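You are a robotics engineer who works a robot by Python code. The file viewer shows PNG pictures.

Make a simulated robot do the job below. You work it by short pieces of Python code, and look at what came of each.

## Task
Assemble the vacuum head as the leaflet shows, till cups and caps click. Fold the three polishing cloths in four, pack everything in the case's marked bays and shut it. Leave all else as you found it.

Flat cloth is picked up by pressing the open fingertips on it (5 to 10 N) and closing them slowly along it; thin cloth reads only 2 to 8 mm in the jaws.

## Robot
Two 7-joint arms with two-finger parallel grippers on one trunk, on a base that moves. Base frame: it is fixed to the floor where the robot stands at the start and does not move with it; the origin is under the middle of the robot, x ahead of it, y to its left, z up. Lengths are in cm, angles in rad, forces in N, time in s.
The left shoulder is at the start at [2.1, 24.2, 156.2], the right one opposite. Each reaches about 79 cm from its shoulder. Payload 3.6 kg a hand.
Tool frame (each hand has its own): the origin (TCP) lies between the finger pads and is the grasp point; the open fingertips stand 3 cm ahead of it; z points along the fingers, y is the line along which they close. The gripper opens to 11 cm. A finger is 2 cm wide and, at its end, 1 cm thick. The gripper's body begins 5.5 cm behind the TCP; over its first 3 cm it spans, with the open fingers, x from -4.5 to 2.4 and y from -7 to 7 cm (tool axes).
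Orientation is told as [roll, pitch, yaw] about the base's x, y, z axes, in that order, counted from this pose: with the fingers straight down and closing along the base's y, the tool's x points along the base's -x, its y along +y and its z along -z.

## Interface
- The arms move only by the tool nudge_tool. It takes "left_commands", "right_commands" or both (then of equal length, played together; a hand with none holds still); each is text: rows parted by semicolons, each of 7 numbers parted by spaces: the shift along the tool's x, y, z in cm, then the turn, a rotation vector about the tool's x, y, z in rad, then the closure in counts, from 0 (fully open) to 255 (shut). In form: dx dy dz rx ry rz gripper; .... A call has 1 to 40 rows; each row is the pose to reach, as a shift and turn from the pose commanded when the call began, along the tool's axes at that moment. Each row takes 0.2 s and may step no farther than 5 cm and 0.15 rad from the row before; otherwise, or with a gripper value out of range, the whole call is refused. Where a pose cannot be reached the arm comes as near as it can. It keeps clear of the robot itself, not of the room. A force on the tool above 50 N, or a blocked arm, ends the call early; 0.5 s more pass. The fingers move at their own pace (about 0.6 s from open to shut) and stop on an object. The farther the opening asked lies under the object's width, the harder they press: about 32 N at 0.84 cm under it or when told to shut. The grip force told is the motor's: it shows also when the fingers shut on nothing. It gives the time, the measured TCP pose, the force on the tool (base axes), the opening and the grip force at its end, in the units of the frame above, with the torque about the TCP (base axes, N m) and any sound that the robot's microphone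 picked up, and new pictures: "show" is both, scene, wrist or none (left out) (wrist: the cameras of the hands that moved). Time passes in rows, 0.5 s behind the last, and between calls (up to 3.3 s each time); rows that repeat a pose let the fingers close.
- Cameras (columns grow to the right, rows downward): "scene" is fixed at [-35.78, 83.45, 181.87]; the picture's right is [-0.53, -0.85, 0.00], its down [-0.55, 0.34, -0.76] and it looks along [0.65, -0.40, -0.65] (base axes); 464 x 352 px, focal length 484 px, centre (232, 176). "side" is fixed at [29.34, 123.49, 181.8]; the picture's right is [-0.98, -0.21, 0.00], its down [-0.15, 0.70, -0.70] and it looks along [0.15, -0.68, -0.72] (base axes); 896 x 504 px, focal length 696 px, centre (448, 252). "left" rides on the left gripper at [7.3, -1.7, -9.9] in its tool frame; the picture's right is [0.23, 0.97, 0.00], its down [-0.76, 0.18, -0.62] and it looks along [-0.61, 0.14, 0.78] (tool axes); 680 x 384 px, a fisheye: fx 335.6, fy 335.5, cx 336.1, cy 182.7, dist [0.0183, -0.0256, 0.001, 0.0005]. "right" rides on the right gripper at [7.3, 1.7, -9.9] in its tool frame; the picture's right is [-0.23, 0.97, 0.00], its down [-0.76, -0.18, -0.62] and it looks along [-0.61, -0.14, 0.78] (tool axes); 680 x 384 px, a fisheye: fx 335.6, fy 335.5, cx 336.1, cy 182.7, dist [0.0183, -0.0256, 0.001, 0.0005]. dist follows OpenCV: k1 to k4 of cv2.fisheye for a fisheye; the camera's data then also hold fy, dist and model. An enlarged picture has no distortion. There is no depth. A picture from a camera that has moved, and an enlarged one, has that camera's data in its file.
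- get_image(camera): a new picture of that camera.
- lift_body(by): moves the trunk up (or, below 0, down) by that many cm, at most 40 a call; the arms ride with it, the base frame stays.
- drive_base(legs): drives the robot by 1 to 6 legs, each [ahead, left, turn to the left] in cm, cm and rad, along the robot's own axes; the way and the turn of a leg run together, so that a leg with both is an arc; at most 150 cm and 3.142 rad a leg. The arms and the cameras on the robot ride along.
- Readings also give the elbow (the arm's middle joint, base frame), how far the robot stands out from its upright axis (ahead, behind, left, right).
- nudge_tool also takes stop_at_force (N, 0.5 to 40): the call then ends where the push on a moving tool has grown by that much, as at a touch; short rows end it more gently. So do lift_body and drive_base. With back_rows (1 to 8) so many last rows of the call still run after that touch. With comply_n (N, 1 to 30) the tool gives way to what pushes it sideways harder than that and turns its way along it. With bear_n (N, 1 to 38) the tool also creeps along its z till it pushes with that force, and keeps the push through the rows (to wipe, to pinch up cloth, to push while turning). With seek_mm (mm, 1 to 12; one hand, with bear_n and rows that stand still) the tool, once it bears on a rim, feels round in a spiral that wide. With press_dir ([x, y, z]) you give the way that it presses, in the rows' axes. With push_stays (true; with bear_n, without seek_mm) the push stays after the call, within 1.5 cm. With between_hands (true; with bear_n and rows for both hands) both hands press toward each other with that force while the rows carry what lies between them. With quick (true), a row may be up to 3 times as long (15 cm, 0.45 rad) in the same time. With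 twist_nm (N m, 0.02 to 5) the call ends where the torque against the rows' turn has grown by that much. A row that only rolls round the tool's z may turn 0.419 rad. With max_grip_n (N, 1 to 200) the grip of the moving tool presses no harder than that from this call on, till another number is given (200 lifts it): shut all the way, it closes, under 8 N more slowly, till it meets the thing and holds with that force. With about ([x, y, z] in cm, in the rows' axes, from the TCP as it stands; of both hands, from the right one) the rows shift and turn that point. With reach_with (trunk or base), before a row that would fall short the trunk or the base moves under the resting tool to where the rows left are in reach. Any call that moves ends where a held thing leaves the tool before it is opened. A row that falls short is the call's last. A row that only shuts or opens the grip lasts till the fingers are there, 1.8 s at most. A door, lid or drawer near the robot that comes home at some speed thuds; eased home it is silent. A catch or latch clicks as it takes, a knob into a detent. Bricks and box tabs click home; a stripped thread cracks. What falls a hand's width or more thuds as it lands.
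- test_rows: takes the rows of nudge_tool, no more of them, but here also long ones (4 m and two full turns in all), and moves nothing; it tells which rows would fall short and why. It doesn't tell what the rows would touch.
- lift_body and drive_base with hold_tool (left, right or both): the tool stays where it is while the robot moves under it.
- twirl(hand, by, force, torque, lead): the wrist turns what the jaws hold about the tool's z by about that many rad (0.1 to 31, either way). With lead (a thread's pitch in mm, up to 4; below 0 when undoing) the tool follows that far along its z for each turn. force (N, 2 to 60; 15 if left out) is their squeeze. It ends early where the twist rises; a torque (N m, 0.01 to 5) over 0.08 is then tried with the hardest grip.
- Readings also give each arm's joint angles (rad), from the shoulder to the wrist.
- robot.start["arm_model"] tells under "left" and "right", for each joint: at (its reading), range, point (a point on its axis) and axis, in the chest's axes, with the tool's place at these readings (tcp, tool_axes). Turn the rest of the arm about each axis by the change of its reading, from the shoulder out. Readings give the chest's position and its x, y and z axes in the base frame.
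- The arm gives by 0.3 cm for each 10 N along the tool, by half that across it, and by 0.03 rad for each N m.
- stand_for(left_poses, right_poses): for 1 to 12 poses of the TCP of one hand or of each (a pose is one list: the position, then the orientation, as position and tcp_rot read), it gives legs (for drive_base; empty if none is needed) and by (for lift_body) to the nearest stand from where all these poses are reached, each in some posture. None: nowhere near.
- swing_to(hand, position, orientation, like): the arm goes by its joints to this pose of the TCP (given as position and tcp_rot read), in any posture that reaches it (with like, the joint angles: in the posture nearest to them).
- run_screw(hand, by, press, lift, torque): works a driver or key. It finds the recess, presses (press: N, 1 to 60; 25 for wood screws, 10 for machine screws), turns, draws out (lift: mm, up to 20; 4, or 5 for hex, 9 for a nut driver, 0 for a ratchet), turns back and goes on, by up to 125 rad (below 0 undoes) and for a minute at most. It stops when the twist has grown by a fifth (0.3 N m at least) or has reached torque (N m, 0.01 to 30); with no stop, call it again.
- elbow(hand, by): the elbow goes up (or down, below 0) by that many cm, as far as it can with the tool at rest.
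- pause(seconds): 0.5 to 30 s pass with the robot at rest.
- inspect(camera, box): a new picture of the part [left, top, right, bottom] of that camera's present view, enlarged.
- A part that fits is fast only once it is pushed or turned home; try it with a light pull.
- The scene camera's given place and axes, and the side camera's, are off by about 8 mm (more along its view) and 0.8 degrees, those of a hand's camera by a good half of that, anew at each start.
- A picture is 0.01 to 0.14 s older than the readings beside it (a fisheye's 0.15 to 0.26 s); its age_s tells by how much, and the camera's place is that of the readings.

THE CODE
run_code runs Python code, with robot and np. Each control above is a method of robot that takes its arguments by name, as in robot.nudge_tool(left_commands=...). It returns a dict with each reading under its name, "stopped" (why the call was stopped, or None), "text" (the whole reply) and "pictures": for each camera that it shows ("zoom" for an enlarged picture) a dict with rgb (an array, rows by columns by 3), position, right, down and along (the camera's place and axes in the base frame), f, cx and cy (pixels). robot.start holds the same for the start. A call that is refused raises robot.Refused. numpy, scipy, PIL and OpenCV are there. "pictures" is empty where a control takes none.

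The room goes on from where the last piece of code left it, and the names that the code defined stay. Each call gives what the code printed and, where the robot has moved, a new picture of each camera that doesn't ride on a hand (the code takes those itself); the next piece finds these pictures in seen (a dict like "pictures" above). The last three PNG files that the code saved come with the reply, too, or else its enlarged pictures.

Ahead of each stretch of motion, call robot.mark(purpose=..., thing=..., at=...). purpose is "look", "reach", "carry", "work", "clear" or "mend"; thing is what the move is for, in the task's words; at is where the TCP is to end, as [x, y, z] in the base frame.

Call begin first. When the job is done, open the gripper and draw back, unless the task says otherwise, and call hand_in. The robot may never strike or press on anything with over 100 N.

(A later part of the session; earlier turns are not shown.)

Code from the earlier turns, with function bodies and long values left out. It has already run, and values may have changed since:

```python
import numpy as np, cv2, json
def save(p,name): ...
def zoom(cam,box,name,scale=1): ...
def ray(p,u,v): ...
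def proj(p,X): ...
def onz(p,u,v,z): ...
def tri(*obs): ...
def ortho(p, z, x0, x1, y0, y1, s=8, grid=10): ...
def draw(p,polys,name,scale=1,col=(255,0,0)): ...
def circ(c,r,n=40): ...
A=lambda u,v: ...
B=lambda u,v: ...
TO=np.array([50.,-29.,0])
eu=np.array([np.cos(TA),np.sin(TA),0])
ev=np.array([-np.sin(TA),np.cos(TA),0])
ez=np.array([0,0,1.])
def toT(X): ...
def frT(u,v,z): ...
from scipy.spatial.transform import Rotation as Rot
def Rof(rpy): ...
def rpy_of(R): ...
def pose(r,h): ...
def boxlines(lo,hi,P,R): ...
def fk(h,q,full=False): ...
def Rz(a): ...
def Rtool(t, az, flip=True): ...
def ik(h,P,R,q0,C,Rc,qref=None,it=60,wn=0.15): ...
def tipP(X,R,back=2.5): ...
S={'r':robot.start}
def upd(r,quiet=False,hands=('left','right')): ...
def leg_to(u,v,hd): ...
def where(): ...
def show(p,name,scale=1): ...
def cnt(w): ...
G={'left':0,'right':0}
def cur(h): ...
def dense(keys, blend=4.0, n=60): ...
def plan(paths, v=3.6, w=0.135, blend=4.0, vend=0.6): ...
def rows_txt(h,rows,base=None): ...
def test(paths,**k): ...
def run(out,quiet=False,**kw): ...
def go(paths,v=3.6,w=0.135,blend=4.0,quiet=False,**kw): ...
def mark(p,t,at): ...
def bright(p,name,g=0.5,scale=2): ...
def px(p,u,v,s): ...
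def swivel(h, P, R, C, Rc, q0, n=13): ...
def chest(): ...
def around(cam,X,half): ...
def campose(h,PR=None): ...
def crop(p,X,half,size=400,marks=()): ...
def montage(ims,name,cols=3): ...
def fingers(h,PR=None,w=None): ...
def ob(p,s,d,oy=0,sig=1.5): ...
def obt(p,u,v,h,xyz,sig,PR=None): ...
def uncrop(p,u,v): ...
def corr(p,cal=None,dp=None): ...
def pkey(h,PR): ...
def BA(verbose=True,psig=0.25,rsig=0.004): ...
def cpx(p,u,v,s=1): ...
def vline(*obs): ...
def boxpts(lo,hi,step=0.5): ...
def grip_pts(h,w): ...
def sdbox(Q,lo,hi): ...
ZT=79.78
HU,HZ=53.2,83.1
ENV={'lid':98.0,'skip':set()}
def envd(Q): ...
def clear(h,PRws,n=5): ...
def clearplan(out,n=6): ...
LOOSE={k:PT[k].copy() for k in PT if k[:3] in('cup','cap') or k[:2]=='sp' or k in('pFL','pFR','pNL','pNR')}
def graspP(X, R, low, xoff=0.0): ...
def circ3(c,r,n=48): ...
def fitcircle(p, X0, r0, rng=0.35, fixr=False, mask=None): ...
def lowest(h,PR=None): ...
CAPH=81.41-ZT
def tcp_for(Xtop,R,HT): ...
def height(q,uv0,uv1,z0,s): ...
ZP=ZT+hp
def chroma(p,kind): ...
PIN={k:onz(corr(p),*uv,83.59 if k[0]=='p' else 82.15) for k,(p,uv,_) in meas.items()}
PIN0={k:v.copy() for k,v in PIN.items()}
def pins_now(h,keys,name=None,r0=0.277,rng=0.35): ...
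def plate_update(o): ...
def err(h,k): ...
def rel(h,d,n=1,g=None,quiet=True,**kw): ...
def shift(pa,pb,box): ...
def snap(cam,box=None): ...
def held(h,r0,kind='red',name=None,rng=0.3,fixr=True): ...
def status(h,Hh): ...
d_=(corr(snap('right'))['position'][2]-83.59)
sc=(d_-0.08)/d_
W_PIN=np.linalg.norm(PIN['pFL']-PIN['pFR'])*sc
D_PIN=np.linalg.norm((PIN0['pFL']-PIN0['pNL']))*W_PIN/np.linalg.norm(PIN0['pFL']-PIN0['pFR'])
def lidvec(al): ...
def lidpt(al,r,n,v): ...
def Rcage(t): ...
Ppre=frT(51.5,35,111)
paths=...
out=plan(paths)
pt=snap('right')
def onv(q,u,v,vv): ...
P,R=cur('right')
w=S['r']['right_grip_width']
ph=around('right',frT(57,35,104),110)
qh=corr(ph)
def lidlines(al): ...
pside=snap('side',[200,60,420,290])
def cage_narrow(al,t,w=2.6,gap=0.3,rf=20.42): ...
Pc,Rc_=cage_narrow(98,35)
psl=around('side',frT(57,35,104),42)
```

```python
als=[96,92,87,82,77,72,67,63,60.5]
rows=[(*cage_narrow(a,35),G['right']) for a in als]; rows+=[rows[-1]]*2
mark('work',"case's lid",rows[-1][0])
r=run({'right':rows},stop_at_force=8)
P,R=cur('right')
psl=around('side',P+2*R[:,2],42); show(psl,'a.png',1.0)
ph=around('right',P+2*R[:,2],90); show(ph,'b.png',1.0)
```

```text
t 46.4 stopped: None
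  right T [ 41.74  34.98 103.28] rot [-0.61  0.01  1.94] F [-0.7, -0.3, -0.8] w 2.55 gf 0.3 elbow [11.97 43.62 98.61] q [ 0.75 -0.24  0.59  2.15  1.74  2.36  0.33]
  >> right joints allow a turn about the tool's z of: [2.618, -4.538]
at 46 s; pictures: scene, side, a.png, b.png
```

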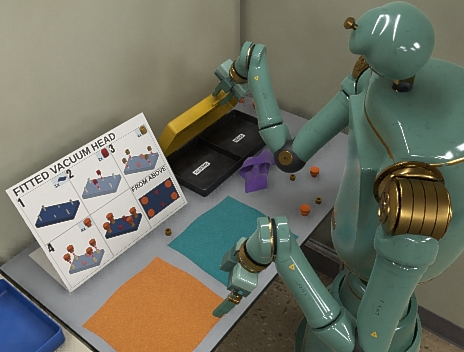

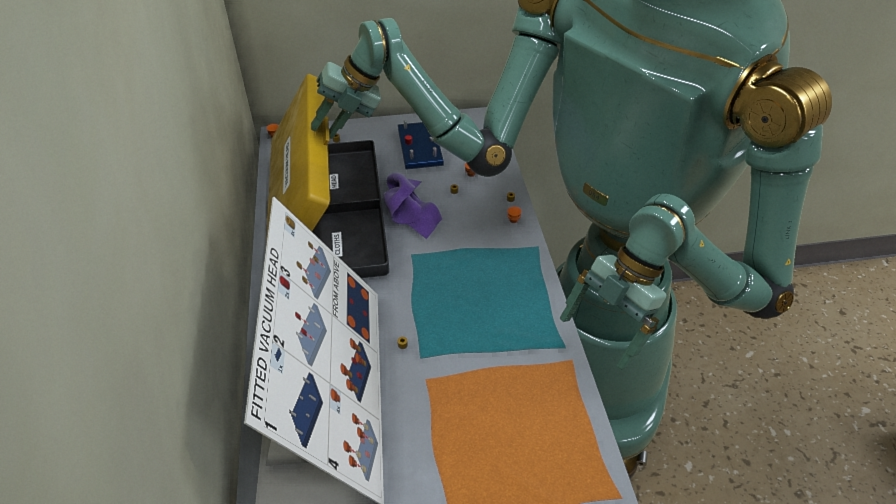

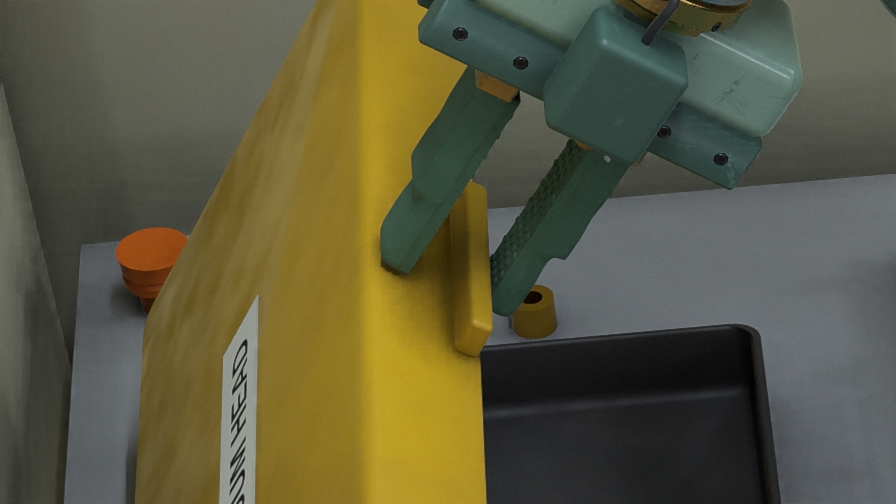

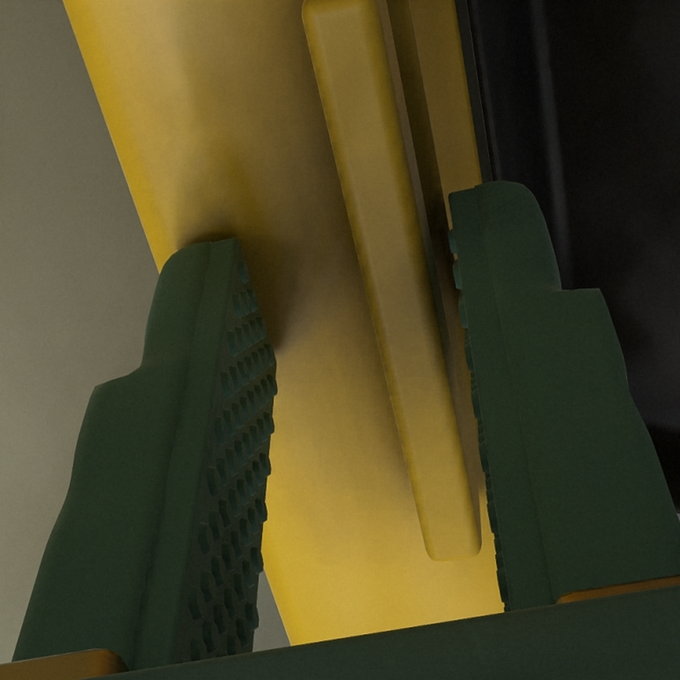

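```python
def cage_low(al,t,w,rtip=20.35,drop=0.0):
    R=Rcage(t); y=R[:,1]; z=R[:,2]
    cs=[lidpt(al,21.4,0.35,35)]+([lidpt(al,20.15,0,35)] if rtip<20.15 else [lidpt(al,rtip,0.35,35)])
    S_=max(cs,key=lambda c:c@y)+drop*y; rr,nn=lidvec(al); H=frT(HU,35,HZ)
    k=(rtip-(S_-H)@rr)/(z@rr); tip=S_+k*z
    return tip-3*z-w/2*y,R
P,R=cur('right'); w=S['r']['right_grip_width']
a0=min(np.arange(50,62,0.1),key=lambda a:abs((cage_low(a,35,w)[0]-P)@R[:,1])); print('lid at',a0,toT(cage_low(a0,35,w)[0]),toT(P))
def lidrow(a,w=5.5):
    t=35 if a>=35 else 70-a
    rt=20.35 if a>=33 else max(19.5,20.35-(33-a)*0.12)
    return (*cage_low(a,t,w,rt),cnt(w))
RL=Rtool(55,168,False)
# left: upper tip corner (tool x=-1) at u=34.8, z=85.1
PL=frT(34.8,50.5,85.15)-RL@np.array([-1,0,3.])
ENV['lid']=25; ENV['skip']={'sp4x'}; LOOSE['cap1']=np.r_[PIN['sF'][:2],ZP+CAPH]
outL=plan({'left':[(frT(16,66,95),Rtool(45,180,False),150),(PL-4*RL[:,2],RL,255),(PL,RL,255)]}); clearplan(outL); n=len(outL['left']); print(n)
seq=[(a0,3.3),(a0-1,4.1),(a0-3,4.9),(a0-6,5.5)]+[(a,5.5) for a in np.linspace(a0-6,25,n-3)[1:]]
rowsR=[lidrow(a,w_) for a,w_ in seq]
for (a,w_),rw in list(zip(seq,rowsR))[::3]+[((9,5.5),lidrow(9))]:
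    ENV['lid']=a; print(round(a),end=''); clear('right',[(rw[0],rw[1],w_)],4)
out={'left':outL['left'],'right':rowsR}
print(robot.test_rows(left_commands=rows_txt('left',out['left']+[out['left'][-1]]*2),right_commands=rows_txt('right',rowsR+[lidrow(17),lidrow(8)]))['text'])
```

```text
lid at 56.600000000000094 [ 41.61  35.   103.47] [ 41.74  34.98 103.28]
  clearance: [('finger', 'case', 0.41), ('body', 'purple', 2.91), ('cam', 'table', 3.52), ('finger', 'purple', 3.68), ('finger', 'table', 3.73), ('cam', 'purple', 4.59)]
15
57  clearance: [('finger', 'tab', -0.05), ('finger', 'lid', 0.14), ('body', 'tab', 7.55), ('body', 'lid', 8.64)]
51  clearance: [('finger', 'tab', -0.03), ('finger', 'lid', 0.15), ('body', 'tab', 7.49), ('body', 'lid', 8.37)]
44  clearance: [('finger', 'tab', 0.01), ('finger', 'lid', 0.15), ('body', 'tab', 7.38), ('body', 'lid', 7.9)]
37  clearance: [('finger', 'tab', 0.06), ('finger', 'lid', 0.15), ('body', 'tab', 7.25), ('body', 'lid', 7.41)]
30  clearance: [('finger', 'tab', 0.08), ('finger', 'lid', 0.12), ('body', 'tab', 6.79), ('body', 'lid', 6.87)]
9  clearance: [('finger', 'tab', 0.01), ('finger', 'lid', 0.08), ('finger', 'purple', 0.59), ('finger', 'case', 1.84)]
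every row is in reach
at 46 s; pictures: scene, side
```

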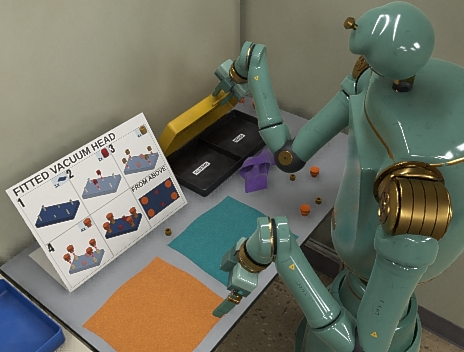

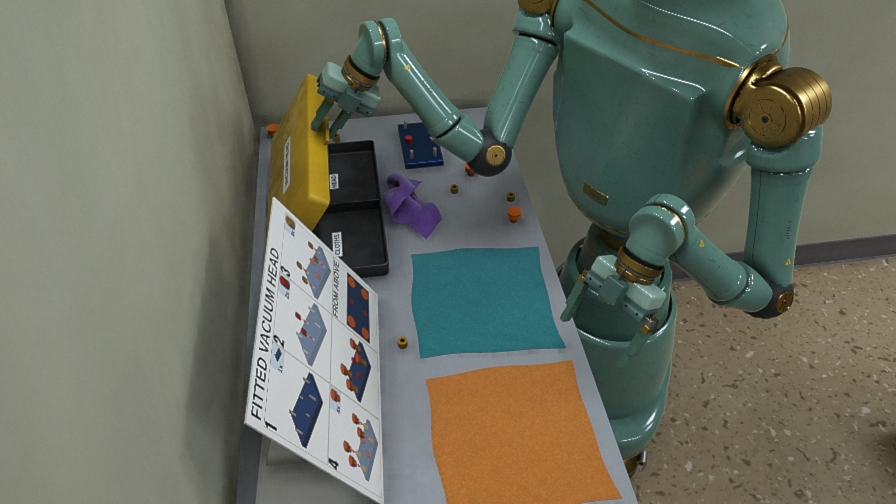

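```python
out['left']=[(P_+0.2*ez*min(1,i/5),R_,g) for i,(P_,R_,g) in enumerate(out['left'])]
mark('work',"case's lid",rowsR[-1][0])
r=run(out)
pl_=snap('left'); show(pl_,'a.png',1.3)
psl=around('side',frT(35,45,87),70); draw(corr(psl),lidlines(25)+fingers('left'),'b.png',1.3,(0,255,255))
```

```text
t 50.7 stopped: None
  left T [31.78 51.11 86.21] rot [ 0.01 -0.96  0.16] F [0.2, -0.2, 0.2] w 0.0 gf 24.1 elbow [-7.36 70.58 97.82] q [ 0.71 -0.22 -1.19  1.21  0.2  -0.93  0.87]
  right T [35.16 35.11 95.1 ] rot [-0.78 -0.01  1.94] F [-2.4, -0.7, -0.6] w 5.51 gf 1.4 elbow [-0.53 30.58 90.81] q [ 0.11 -0.06  0.3   2.36  2.33  1.9   1.1 ]
  >> left joints allow a turn about the tool's z of: [5.236, -0.175]
  >> right joints allow a turn about the tool's z of: [0.0, -5.585]
at 51 s; pictures: scene, side, a.png, b.png
```

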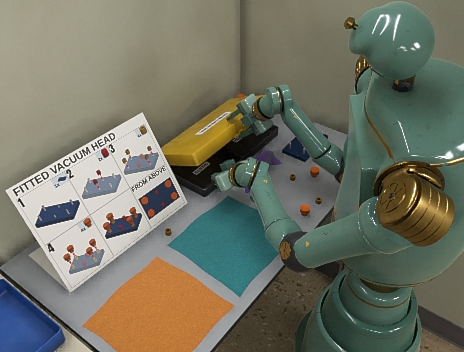

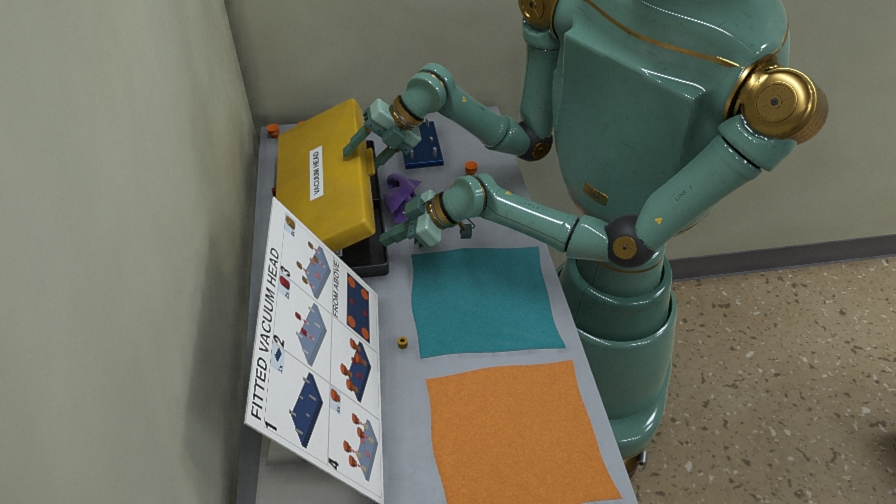

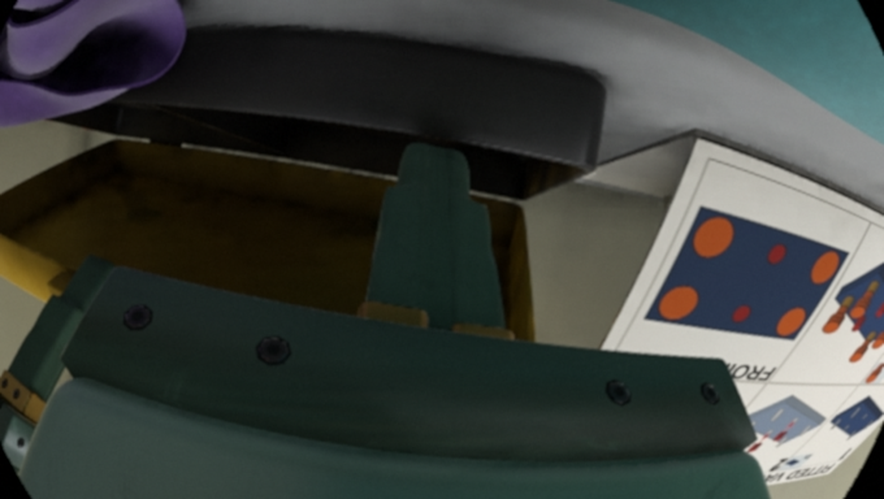

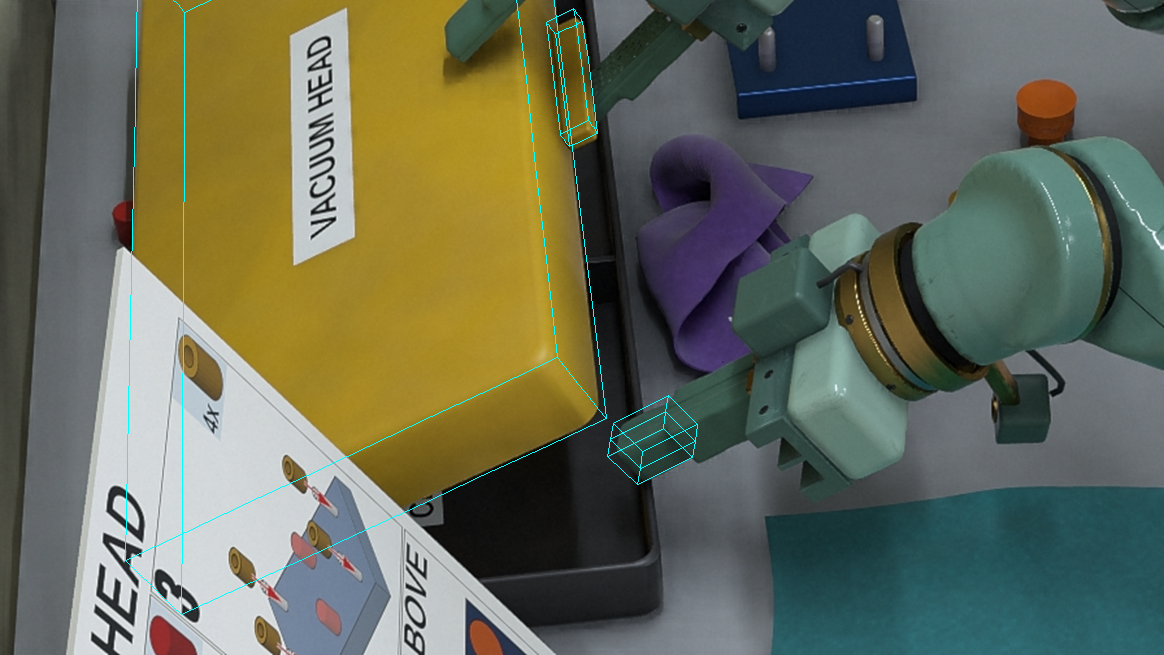

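```python
P,R=cur('right'); ph=around('right',P+2*R[:,2],110); draw(corr(ph),lidlines(25)+fingers('right'),'a.png',1.3,(0,255,255))
ps=around('scene',P+2*R[:,2]-2*ez,38); show(ps,'b.png',2)
psl=around('side',frT(56,26,81),42); show(psl,'c.png',1.3)
```

```text
at 51 s; pictures: a.png, b.png, c.png
```

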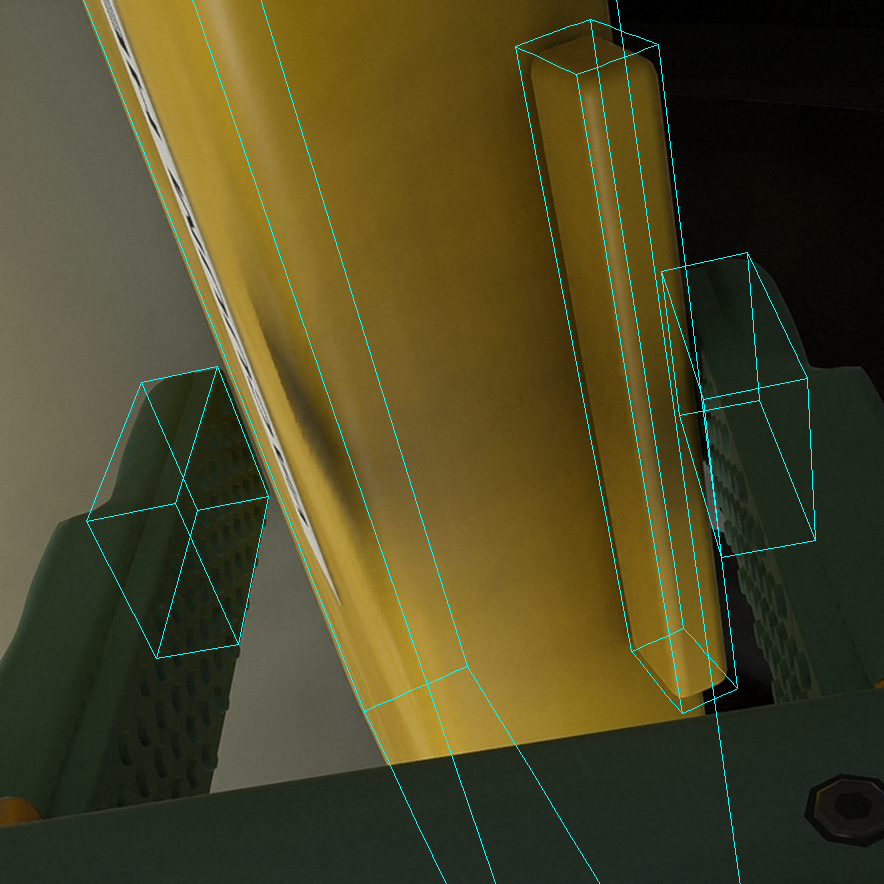

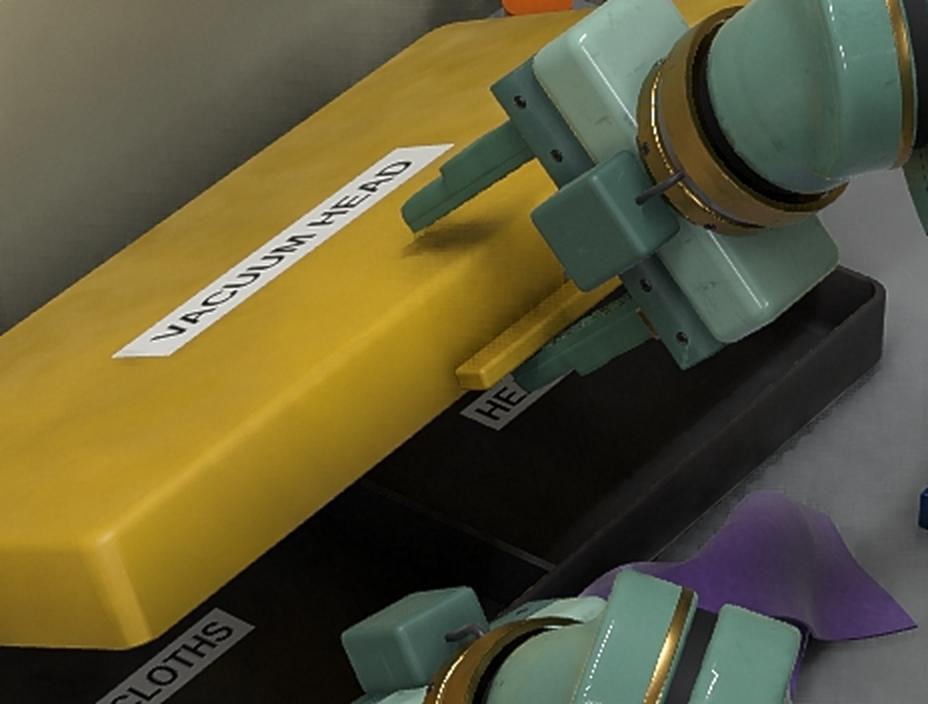

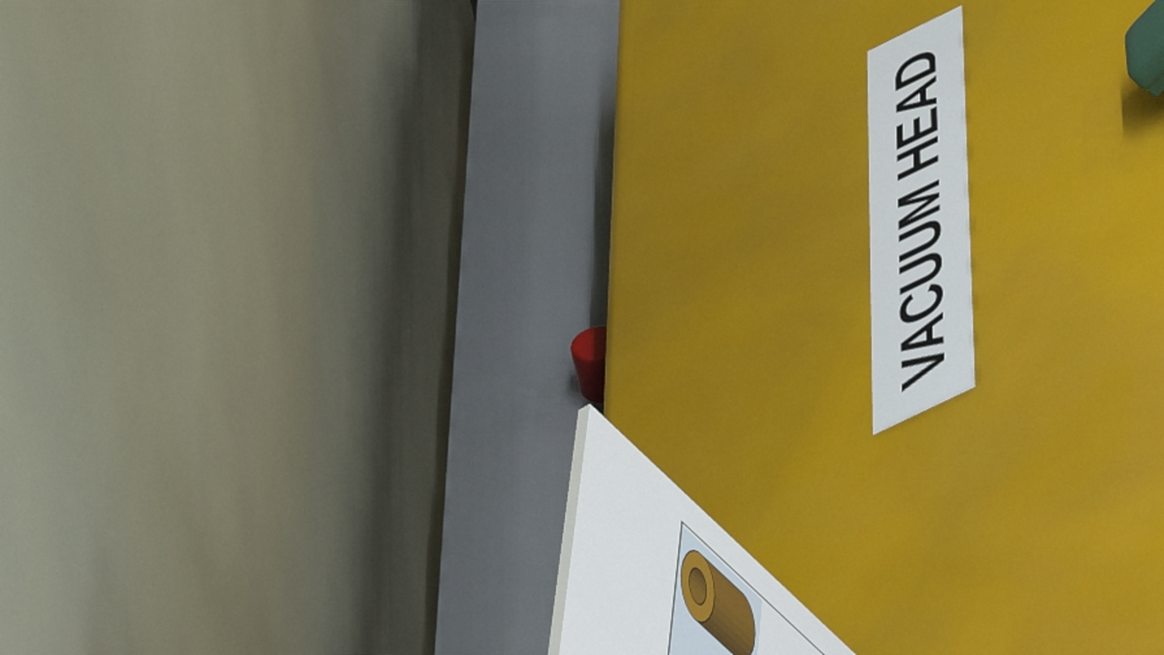

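```python
cap2=onz(*cpx(psl,603,346,1.3),81.45); print('cap2',toT(cap2))
rows=[lidrow(a) for a in (23,20,17,14,11.5,9.5,8,7.3)]
Pe,Re,_=rows[-1]
rows+=[(Pe-Re[:,2]*0.4-0.9*eu,Re,cnt(5.5)),(Pe-Re[:,2]*1.5-1.8*eu,Re,cnt(5.5)),(Pe-Re[:,2]*3.5-2.0*eu,Re,cnt(5.5))]
print(robot.test_rows(right_commands=rows_txt('right',rows))['text'])
mark('work',"case's lid",Pe)
r=run({'right':rows}); print('left F',r['left_ft_force'])
psl=around('side',frT(44,38,86),85); draw(corr(psl),lidlines(9.5)+[circ(cap2,0.775)],'a.png',1.4,(0,255,255))
show(snap('left'),'b.png',1.3)
```

```text
cap2 [55.67 27.64 81.45]
every row is in reach
t 53.8 stopped: None
  right T [27.34 34.95 90.72] rot [-1.09  0.01  1.94] F [-0.2, 0.2, -0.3] w 5.47 gf 0.1 elbow [-15.14  22.55  94.01] q [-0.44 -0.06  0.07  2.42  2.32  1.03  1.86]
  >> right joints allow a turn about the tool's z of: [0.0, -5.585]
left F [-1.8, 0.0, -1.3]
at 54 s; pictures: scene, side, a.png, b.png
```

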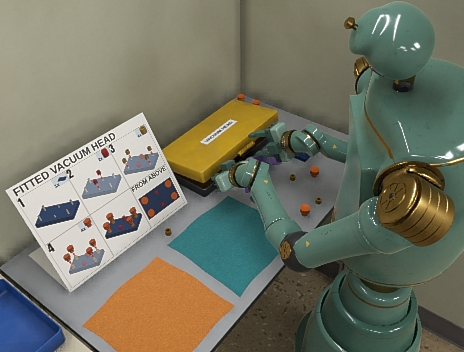

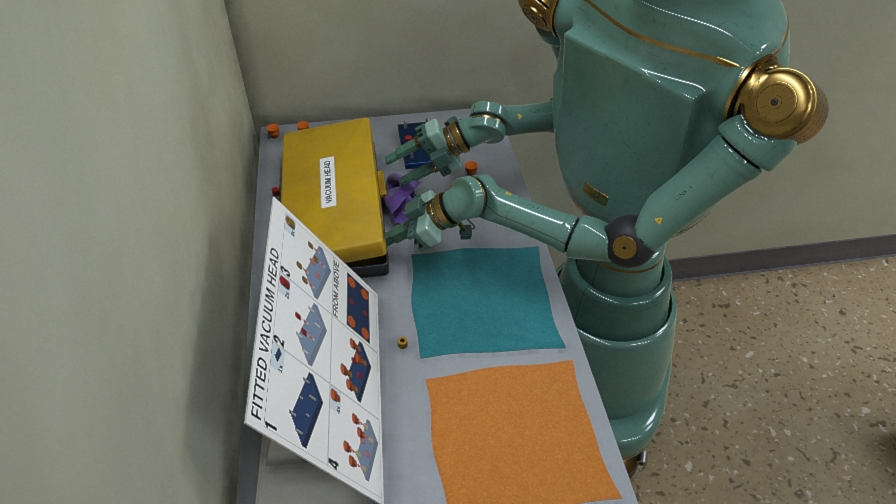

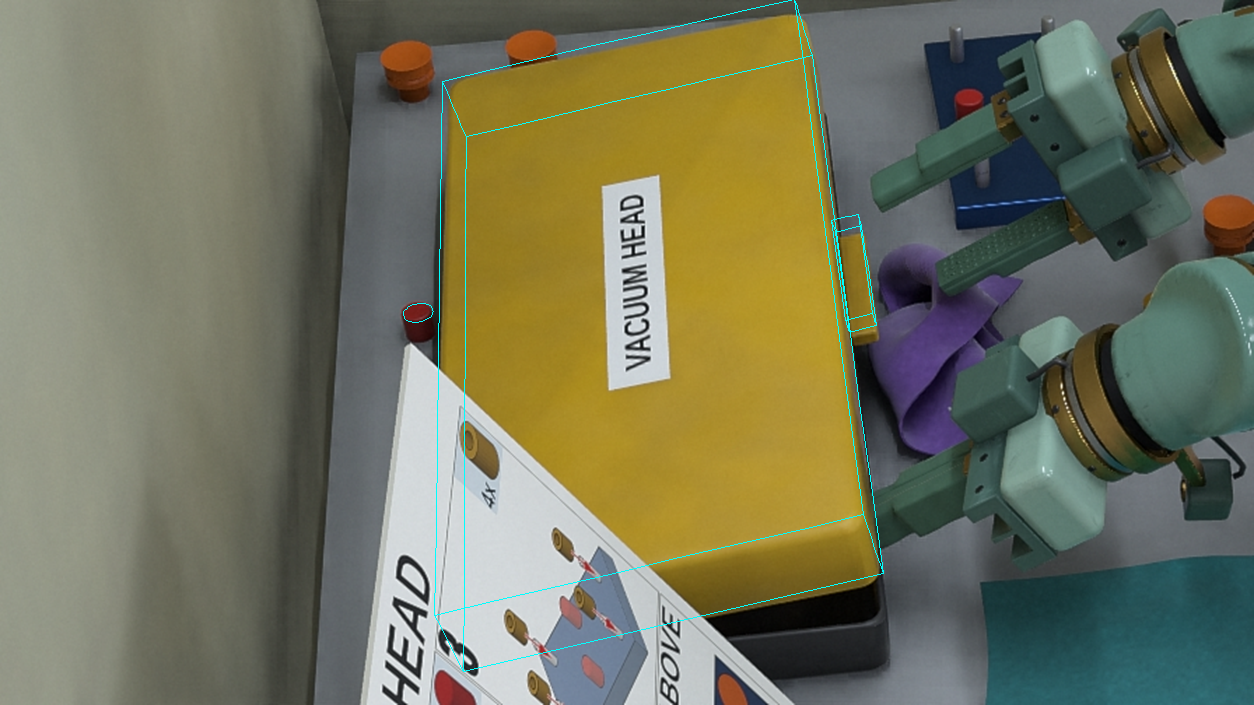

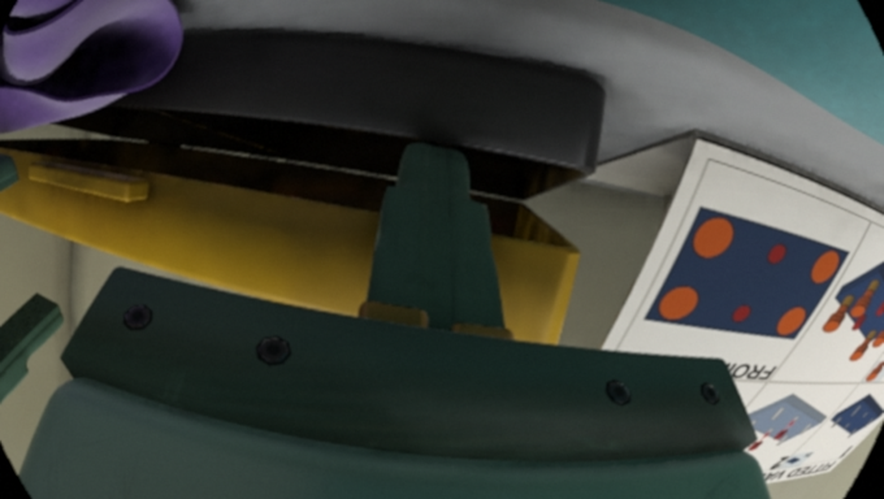

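```python
ENV['lid']=9; ENV['skip']=set()
X=np.r_[cap2[:2],ZT]
for t in (0,4,8,12):
    R=Rtool(t,180,False); P=graspP(X,R,0.3); print(t,toT(P)); clear('right',[(P,R,3.0)],4)
Rg=Rtool(6,180,False); Pg=graspP(X,Rg,0.3)
P,R=cur('right')
paths={'right':[(frT(31,33,97),Rcage(45),cnt(4.5)),(frT(45,29,98),Rot.from_rotvec(-0.3*ev).as_matrix()@Rtool(0,215,False),cnt(3.5)),(Pg+11*ez,Rg,cnt(3)),(Pg+3*ez,Rg,cnt(3))]}
out=plan(paths); clearplan(out); test({'right':paths['right']+[(Pg-0.3*ez,Rg)]})
```

```text
0 [55.67 27.64 83.08]
  clearance: [('finger', 'table', 0.3), ('finger', 'lid', 0.96), ('body', 'lid', 1.52), ('finger', 'case', 1.77)]
4 [55.51 27.64 83.14]
  clearance: [('finger', 'table', 0.3), ('finger', 'lid', 0.53), ('body', 'lid', 1.32), ('finger', 'case', 1.61)]
8 [55.35 27.64 83.19]
  clearance: [('finger', 'lid', 0.09), ('finger', 'table', 0.3), ('body', 'lid', 1.08), ('finger', 'case', 1.45)]
12 [55.18 27.64 83.22]
  clearance: [('finger', 'lid', -0.16), ('finger', 'table', 0.3), ('body', 'lid', 0.81), ('finger', 'case', 1.26)]
  clearance: [('finger', 'lid', 0.84), ('finger', 'case', 1.85), ('box', 'wallB', 2.82), ('finger', 'purple', 3.01), ('finger', 'tab', 3.07), ('finger', 'table', 3.3)]
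20 rows: right hand would fall short: row 2, 3 (row 2: joint 4 at its end (1 is at the shoulder); short by 1.5 cm and 0.052 rad; another posture of the arm reaches the last pose; with reach_with the robot looks for a place from which the rows are in reach)
at 54 s; pictures: scene, side
```

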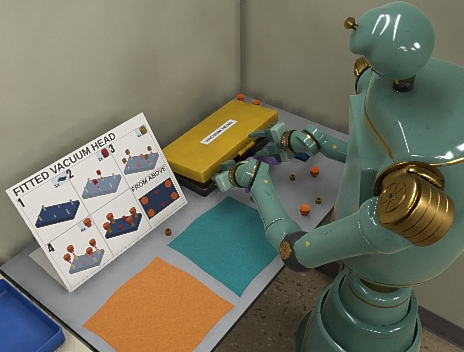

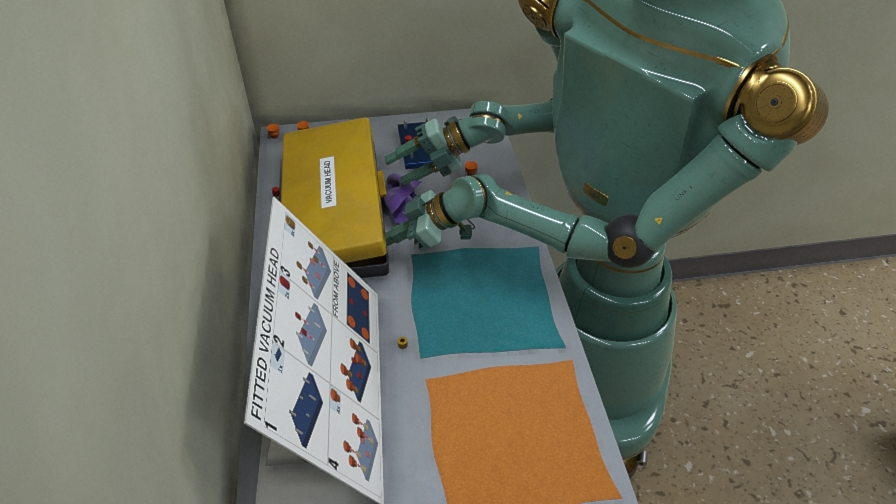

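```python
Rg=Rtool(4,180,False); Pg=graspP(X,Rg,0.3)
paths={'right':[(frT(28.5,35.5,92.3),Rcage(46),cnt(4)),(frT(31,35,96),Rcage(28),cnt(3.5)),(frT(45,30,96.5),Rot.from_rotvec(-0.22*ev).as_matrix()@Rtool(0,215,False),cnt(3.3)),(Pg+10*ez+0.3*eu,Rg,cnt(3.3)),(Pg+2.5*ez+0.2*eu,Rg,cnt(3.3))]}
out=plan(paths); clearplan(out); r=test({'right':paths['right']+[(Pg-0.3*ez,Rg)]})
if 'every row' in r['text']:
    mark('reach','red cap',Pg); run(out)
    psl=around('side',frT(56,27,83),42); draw(corr(psl),fingers('right')+[circ(cap2,0.775)],'a.png',1.4,(0,255,255))
    show(snap('right'),'b.png',1.3)
```

```text
clearance: [('finger', 'lid', 1.11), ('finger', 'case', 1.99), ('finger', 'purple', 2.02), ('box', 'wallB', 2.24), ('finger', 'table', 2.8), ('wrist', 'wallB', 3.11)]
21 rows: every row is in reach
t 58.2 stopped: None
  right T [55.71 27.74 85.67] rot [ 0.   -0.07  0.38] F [-0.1, 0.0, -0.5] w 3.47 gf 0.1 elbow [ 25.68  30.34 107.99] q [1.1  0.36 0.7  0.57 2.2  1.78 2.45]
  >> right joints allow a turn about the tool's z of: [0.524, -5.585]
at 58 s; pictures: scene, side, a.png, b.png
```

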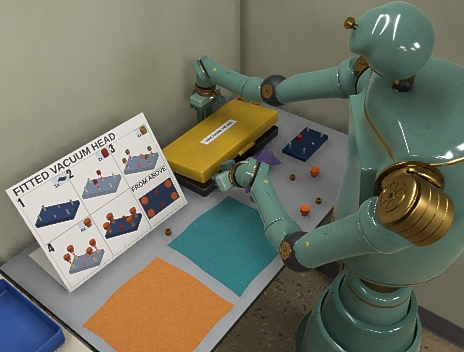

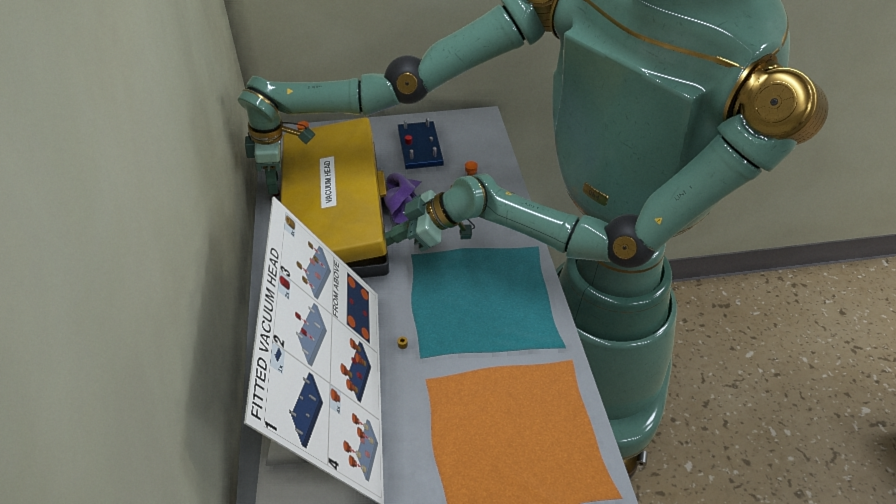

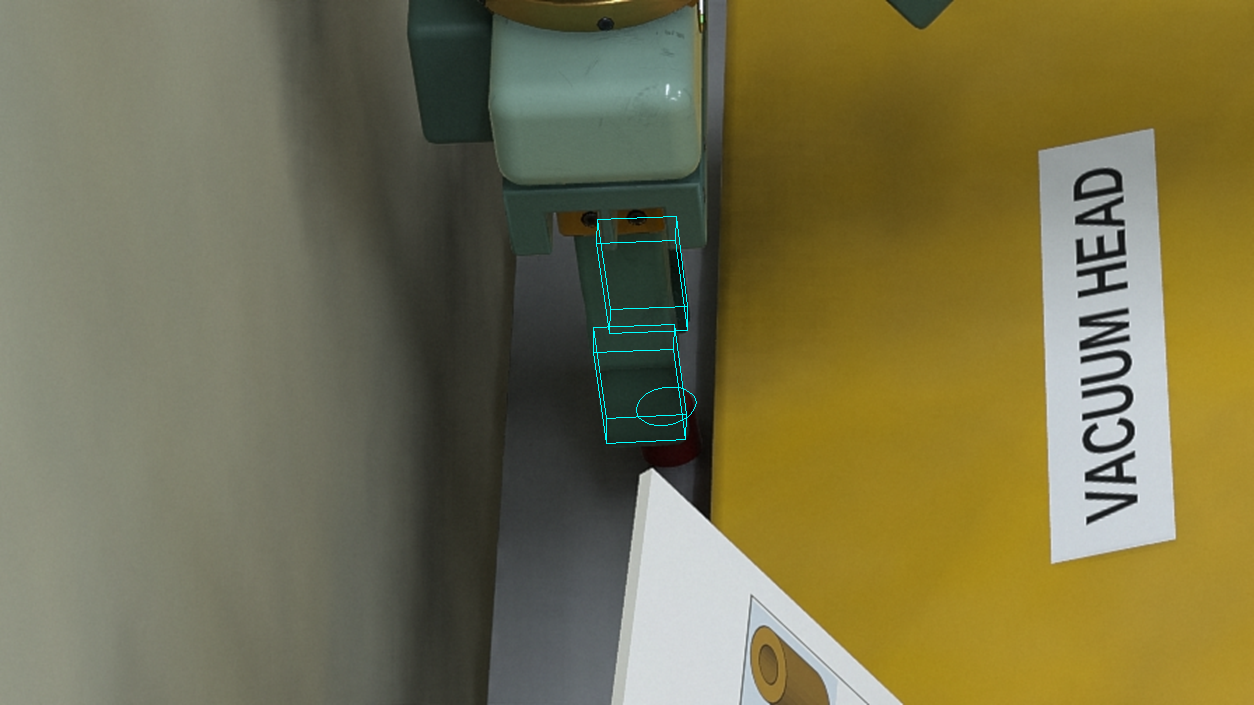

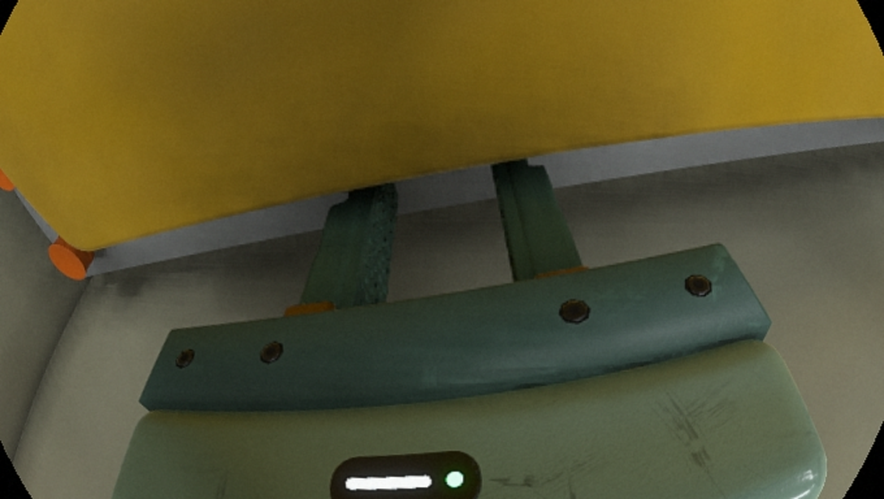

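```python
def descend(h,Pt,R,g,step=0.5,extra=0.6,f=3.0,quiet=False):
    P,_=cur(h); n=max(1,int(np.ceil((P[2]-Pt[2])/step)))
    rows=[(np.r_[P[:2]+(Pt[:2]-P[:2])*min(1,(i+1)/max(1,n*0.6)),P[2]+(Pt[2]-P[2])*(i+1)/n],R,g) for i in range(n)]
    rows+=[(Pt-ez*0.2*(k+1),R,g) for k in range(int(round(extra/0.2)))]
    return run({h:rows},quiet,stop_at_force=f)
r=descend('right',Pg-0.05*eu,Rg,G['right'],extra=1.0)
zt=lowest('right'); print('touch',zt)
P,R=cur('right')
if r['stopped'] and abs(zt-ZT)<0.5:
    r=run({'right':[(P+0.3*ez,R,G['right']),(P+0.3*ez,R,255)]}); print('lowest',lowest('right'))
psl=around('side',frT(56,27,83),42); draw(corr(psl),fingers('right')+[circ(cap2,0.775)],'a.png',1.4,(0,255,255))
```

```text
t 60.7 stopped: stopped in row 10 (right hand): the force on the tool changed by as much as was asked; the commanded pose now lies on the row's line, as far along as the tool got
  right T [55.5  27.63 82.78] rot [-0.   -0.07  0.37] F [-0.5, -0.3, 1.4] w 3.47 gf 0.0 elbow [ 26.25  29.27 109.09] q [1.13 0.4  0.74 0.38 2.23 1.6  2.57]
  >> right joints allow a turn about the tool's z of: [0.349, -5.585]
  >> stopped in row 10 (right hand): the force on the tool changed by as much as was asked; the commanded pose now lies on the row's line, as far along as the tool got
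touch 79.71592569167701
t 61.4 stopped: None
  right T [55.43 27.64 83.03] rot [-0.   -0.07  0.37] F [-0.1, 0.1, -0.3] w 1.5 gf 32.2 elbow [ 25.92  29.62 108.59] q [1.12 0.39 0.74 0.44 2.22 1.64 2.54]
  >> right joints allow a turn about the tool's z of: [0.524, -5.585]
lowest 79.96789140126383
at 61 s; pictures: scene, side, a.png
```

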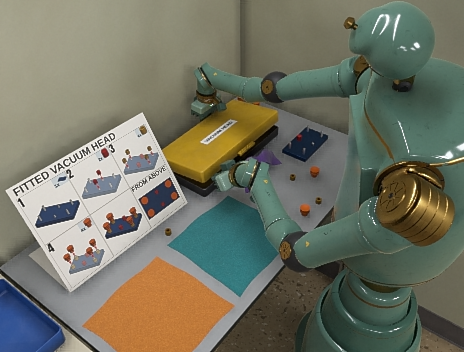

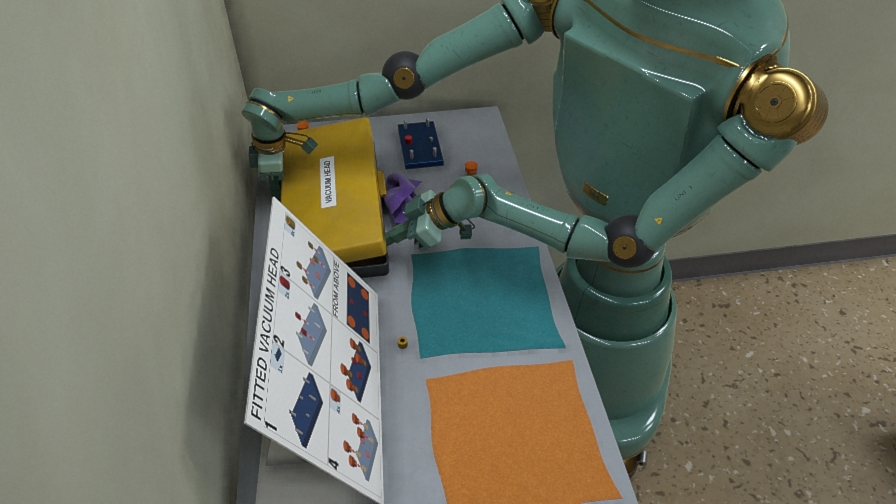

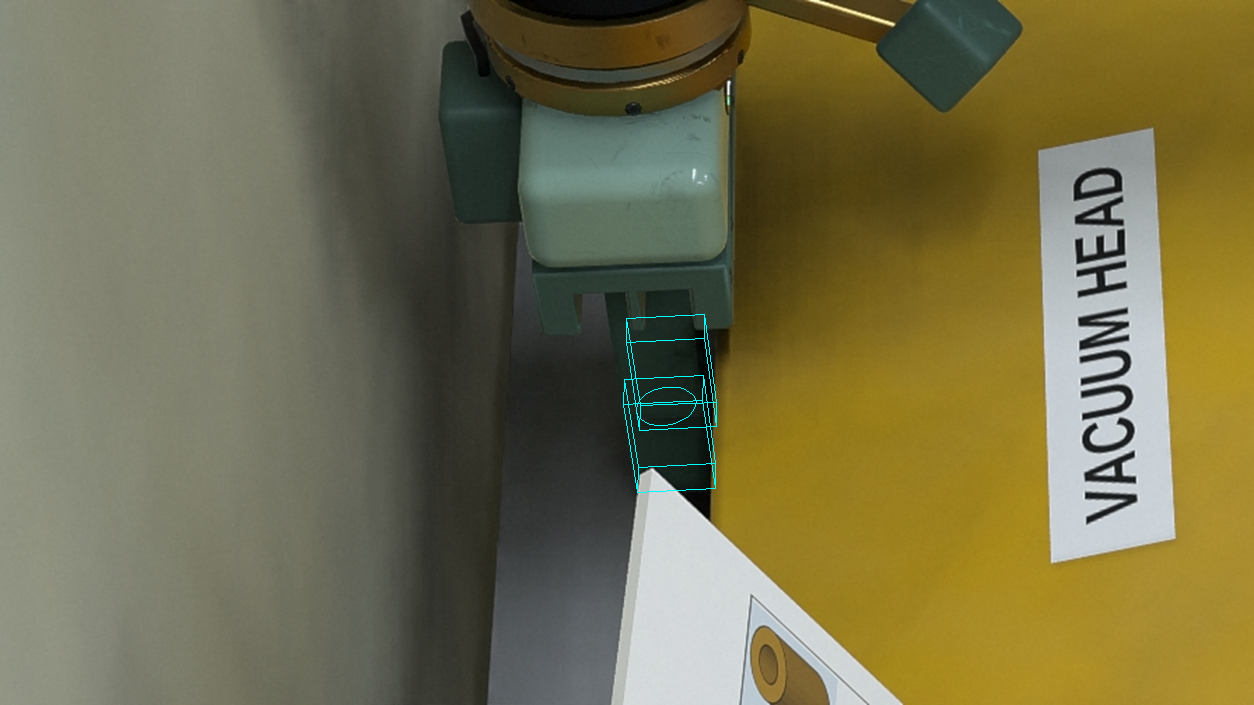

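```python
P,R=cur('right'); Rgr=R.copy()
HT=R.T@(np.r_[cap2[:2],zt+CAPH]-P); HT[1]=0.1; print(HT)
Ri=Rz(np.radians(105))@Rgr
Xl=np.r_[PIN['sN'][:2],84.2+CAPH]; Pl=tcp_for(Xl,Ri,HT)
paths={'right':[(P+11*ez+0.3*eu,R),(frT(44,23,96),Rz(np.radians(40))@Rgr),(frT(27,17,95),Rz(np.radians(95))@Rgr),(Pl+2.5*ez,Ri),(Pl,Ri)]}
out=plan(paths,blend=3); clearplan(out); r=test({'right':paths['right']+[(Pl-3.3*ez,Ri)]},blend=3)
if 'every row' in r['text']:
    mark('carry','red cap',Pl-2.9*ez); run(out)
    show(snap('right'),'a.png',1.5)
    P,R=cur('right'); pc=around('right',P+R@HT-1.5*ez,70); qc=corr(pc); cc=P+R@HT
    draw(qc,[circ(cc,0.775),circ(cc-CAPH*ez,0.775),circ(PIN['sN'],0.277)],'b.png',1.4,(0,255,255))
```

```text
[-0.13  0.1   1.7 ]
  clearance: [('finger', 'lid', 0.83), ('finger', 'case', 1.7), ('finger', 'table', 2.15), ('box', 'wallB', 2.38), ('body', 'lid', 3.15), ('finger', 'plate', 3.15)]
21 rows: every row is in reach
t 65.9 stopped: None
  right T [19.29 14.54 87.39] rot [-0.   -0.07  2.2 ] F [-0.4, 0.0, -0.3] w 1.5 gf 32.3 elbow [-7.71 10.22 96.98] q [-0.46  0.35  0.85  2.27  2.85  2.61  0.45]
  >> right joints allow a turn about the tool's z of: [2.793, -3.316]
at 66 s; pictures: scene, side, a.png, b.png
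```

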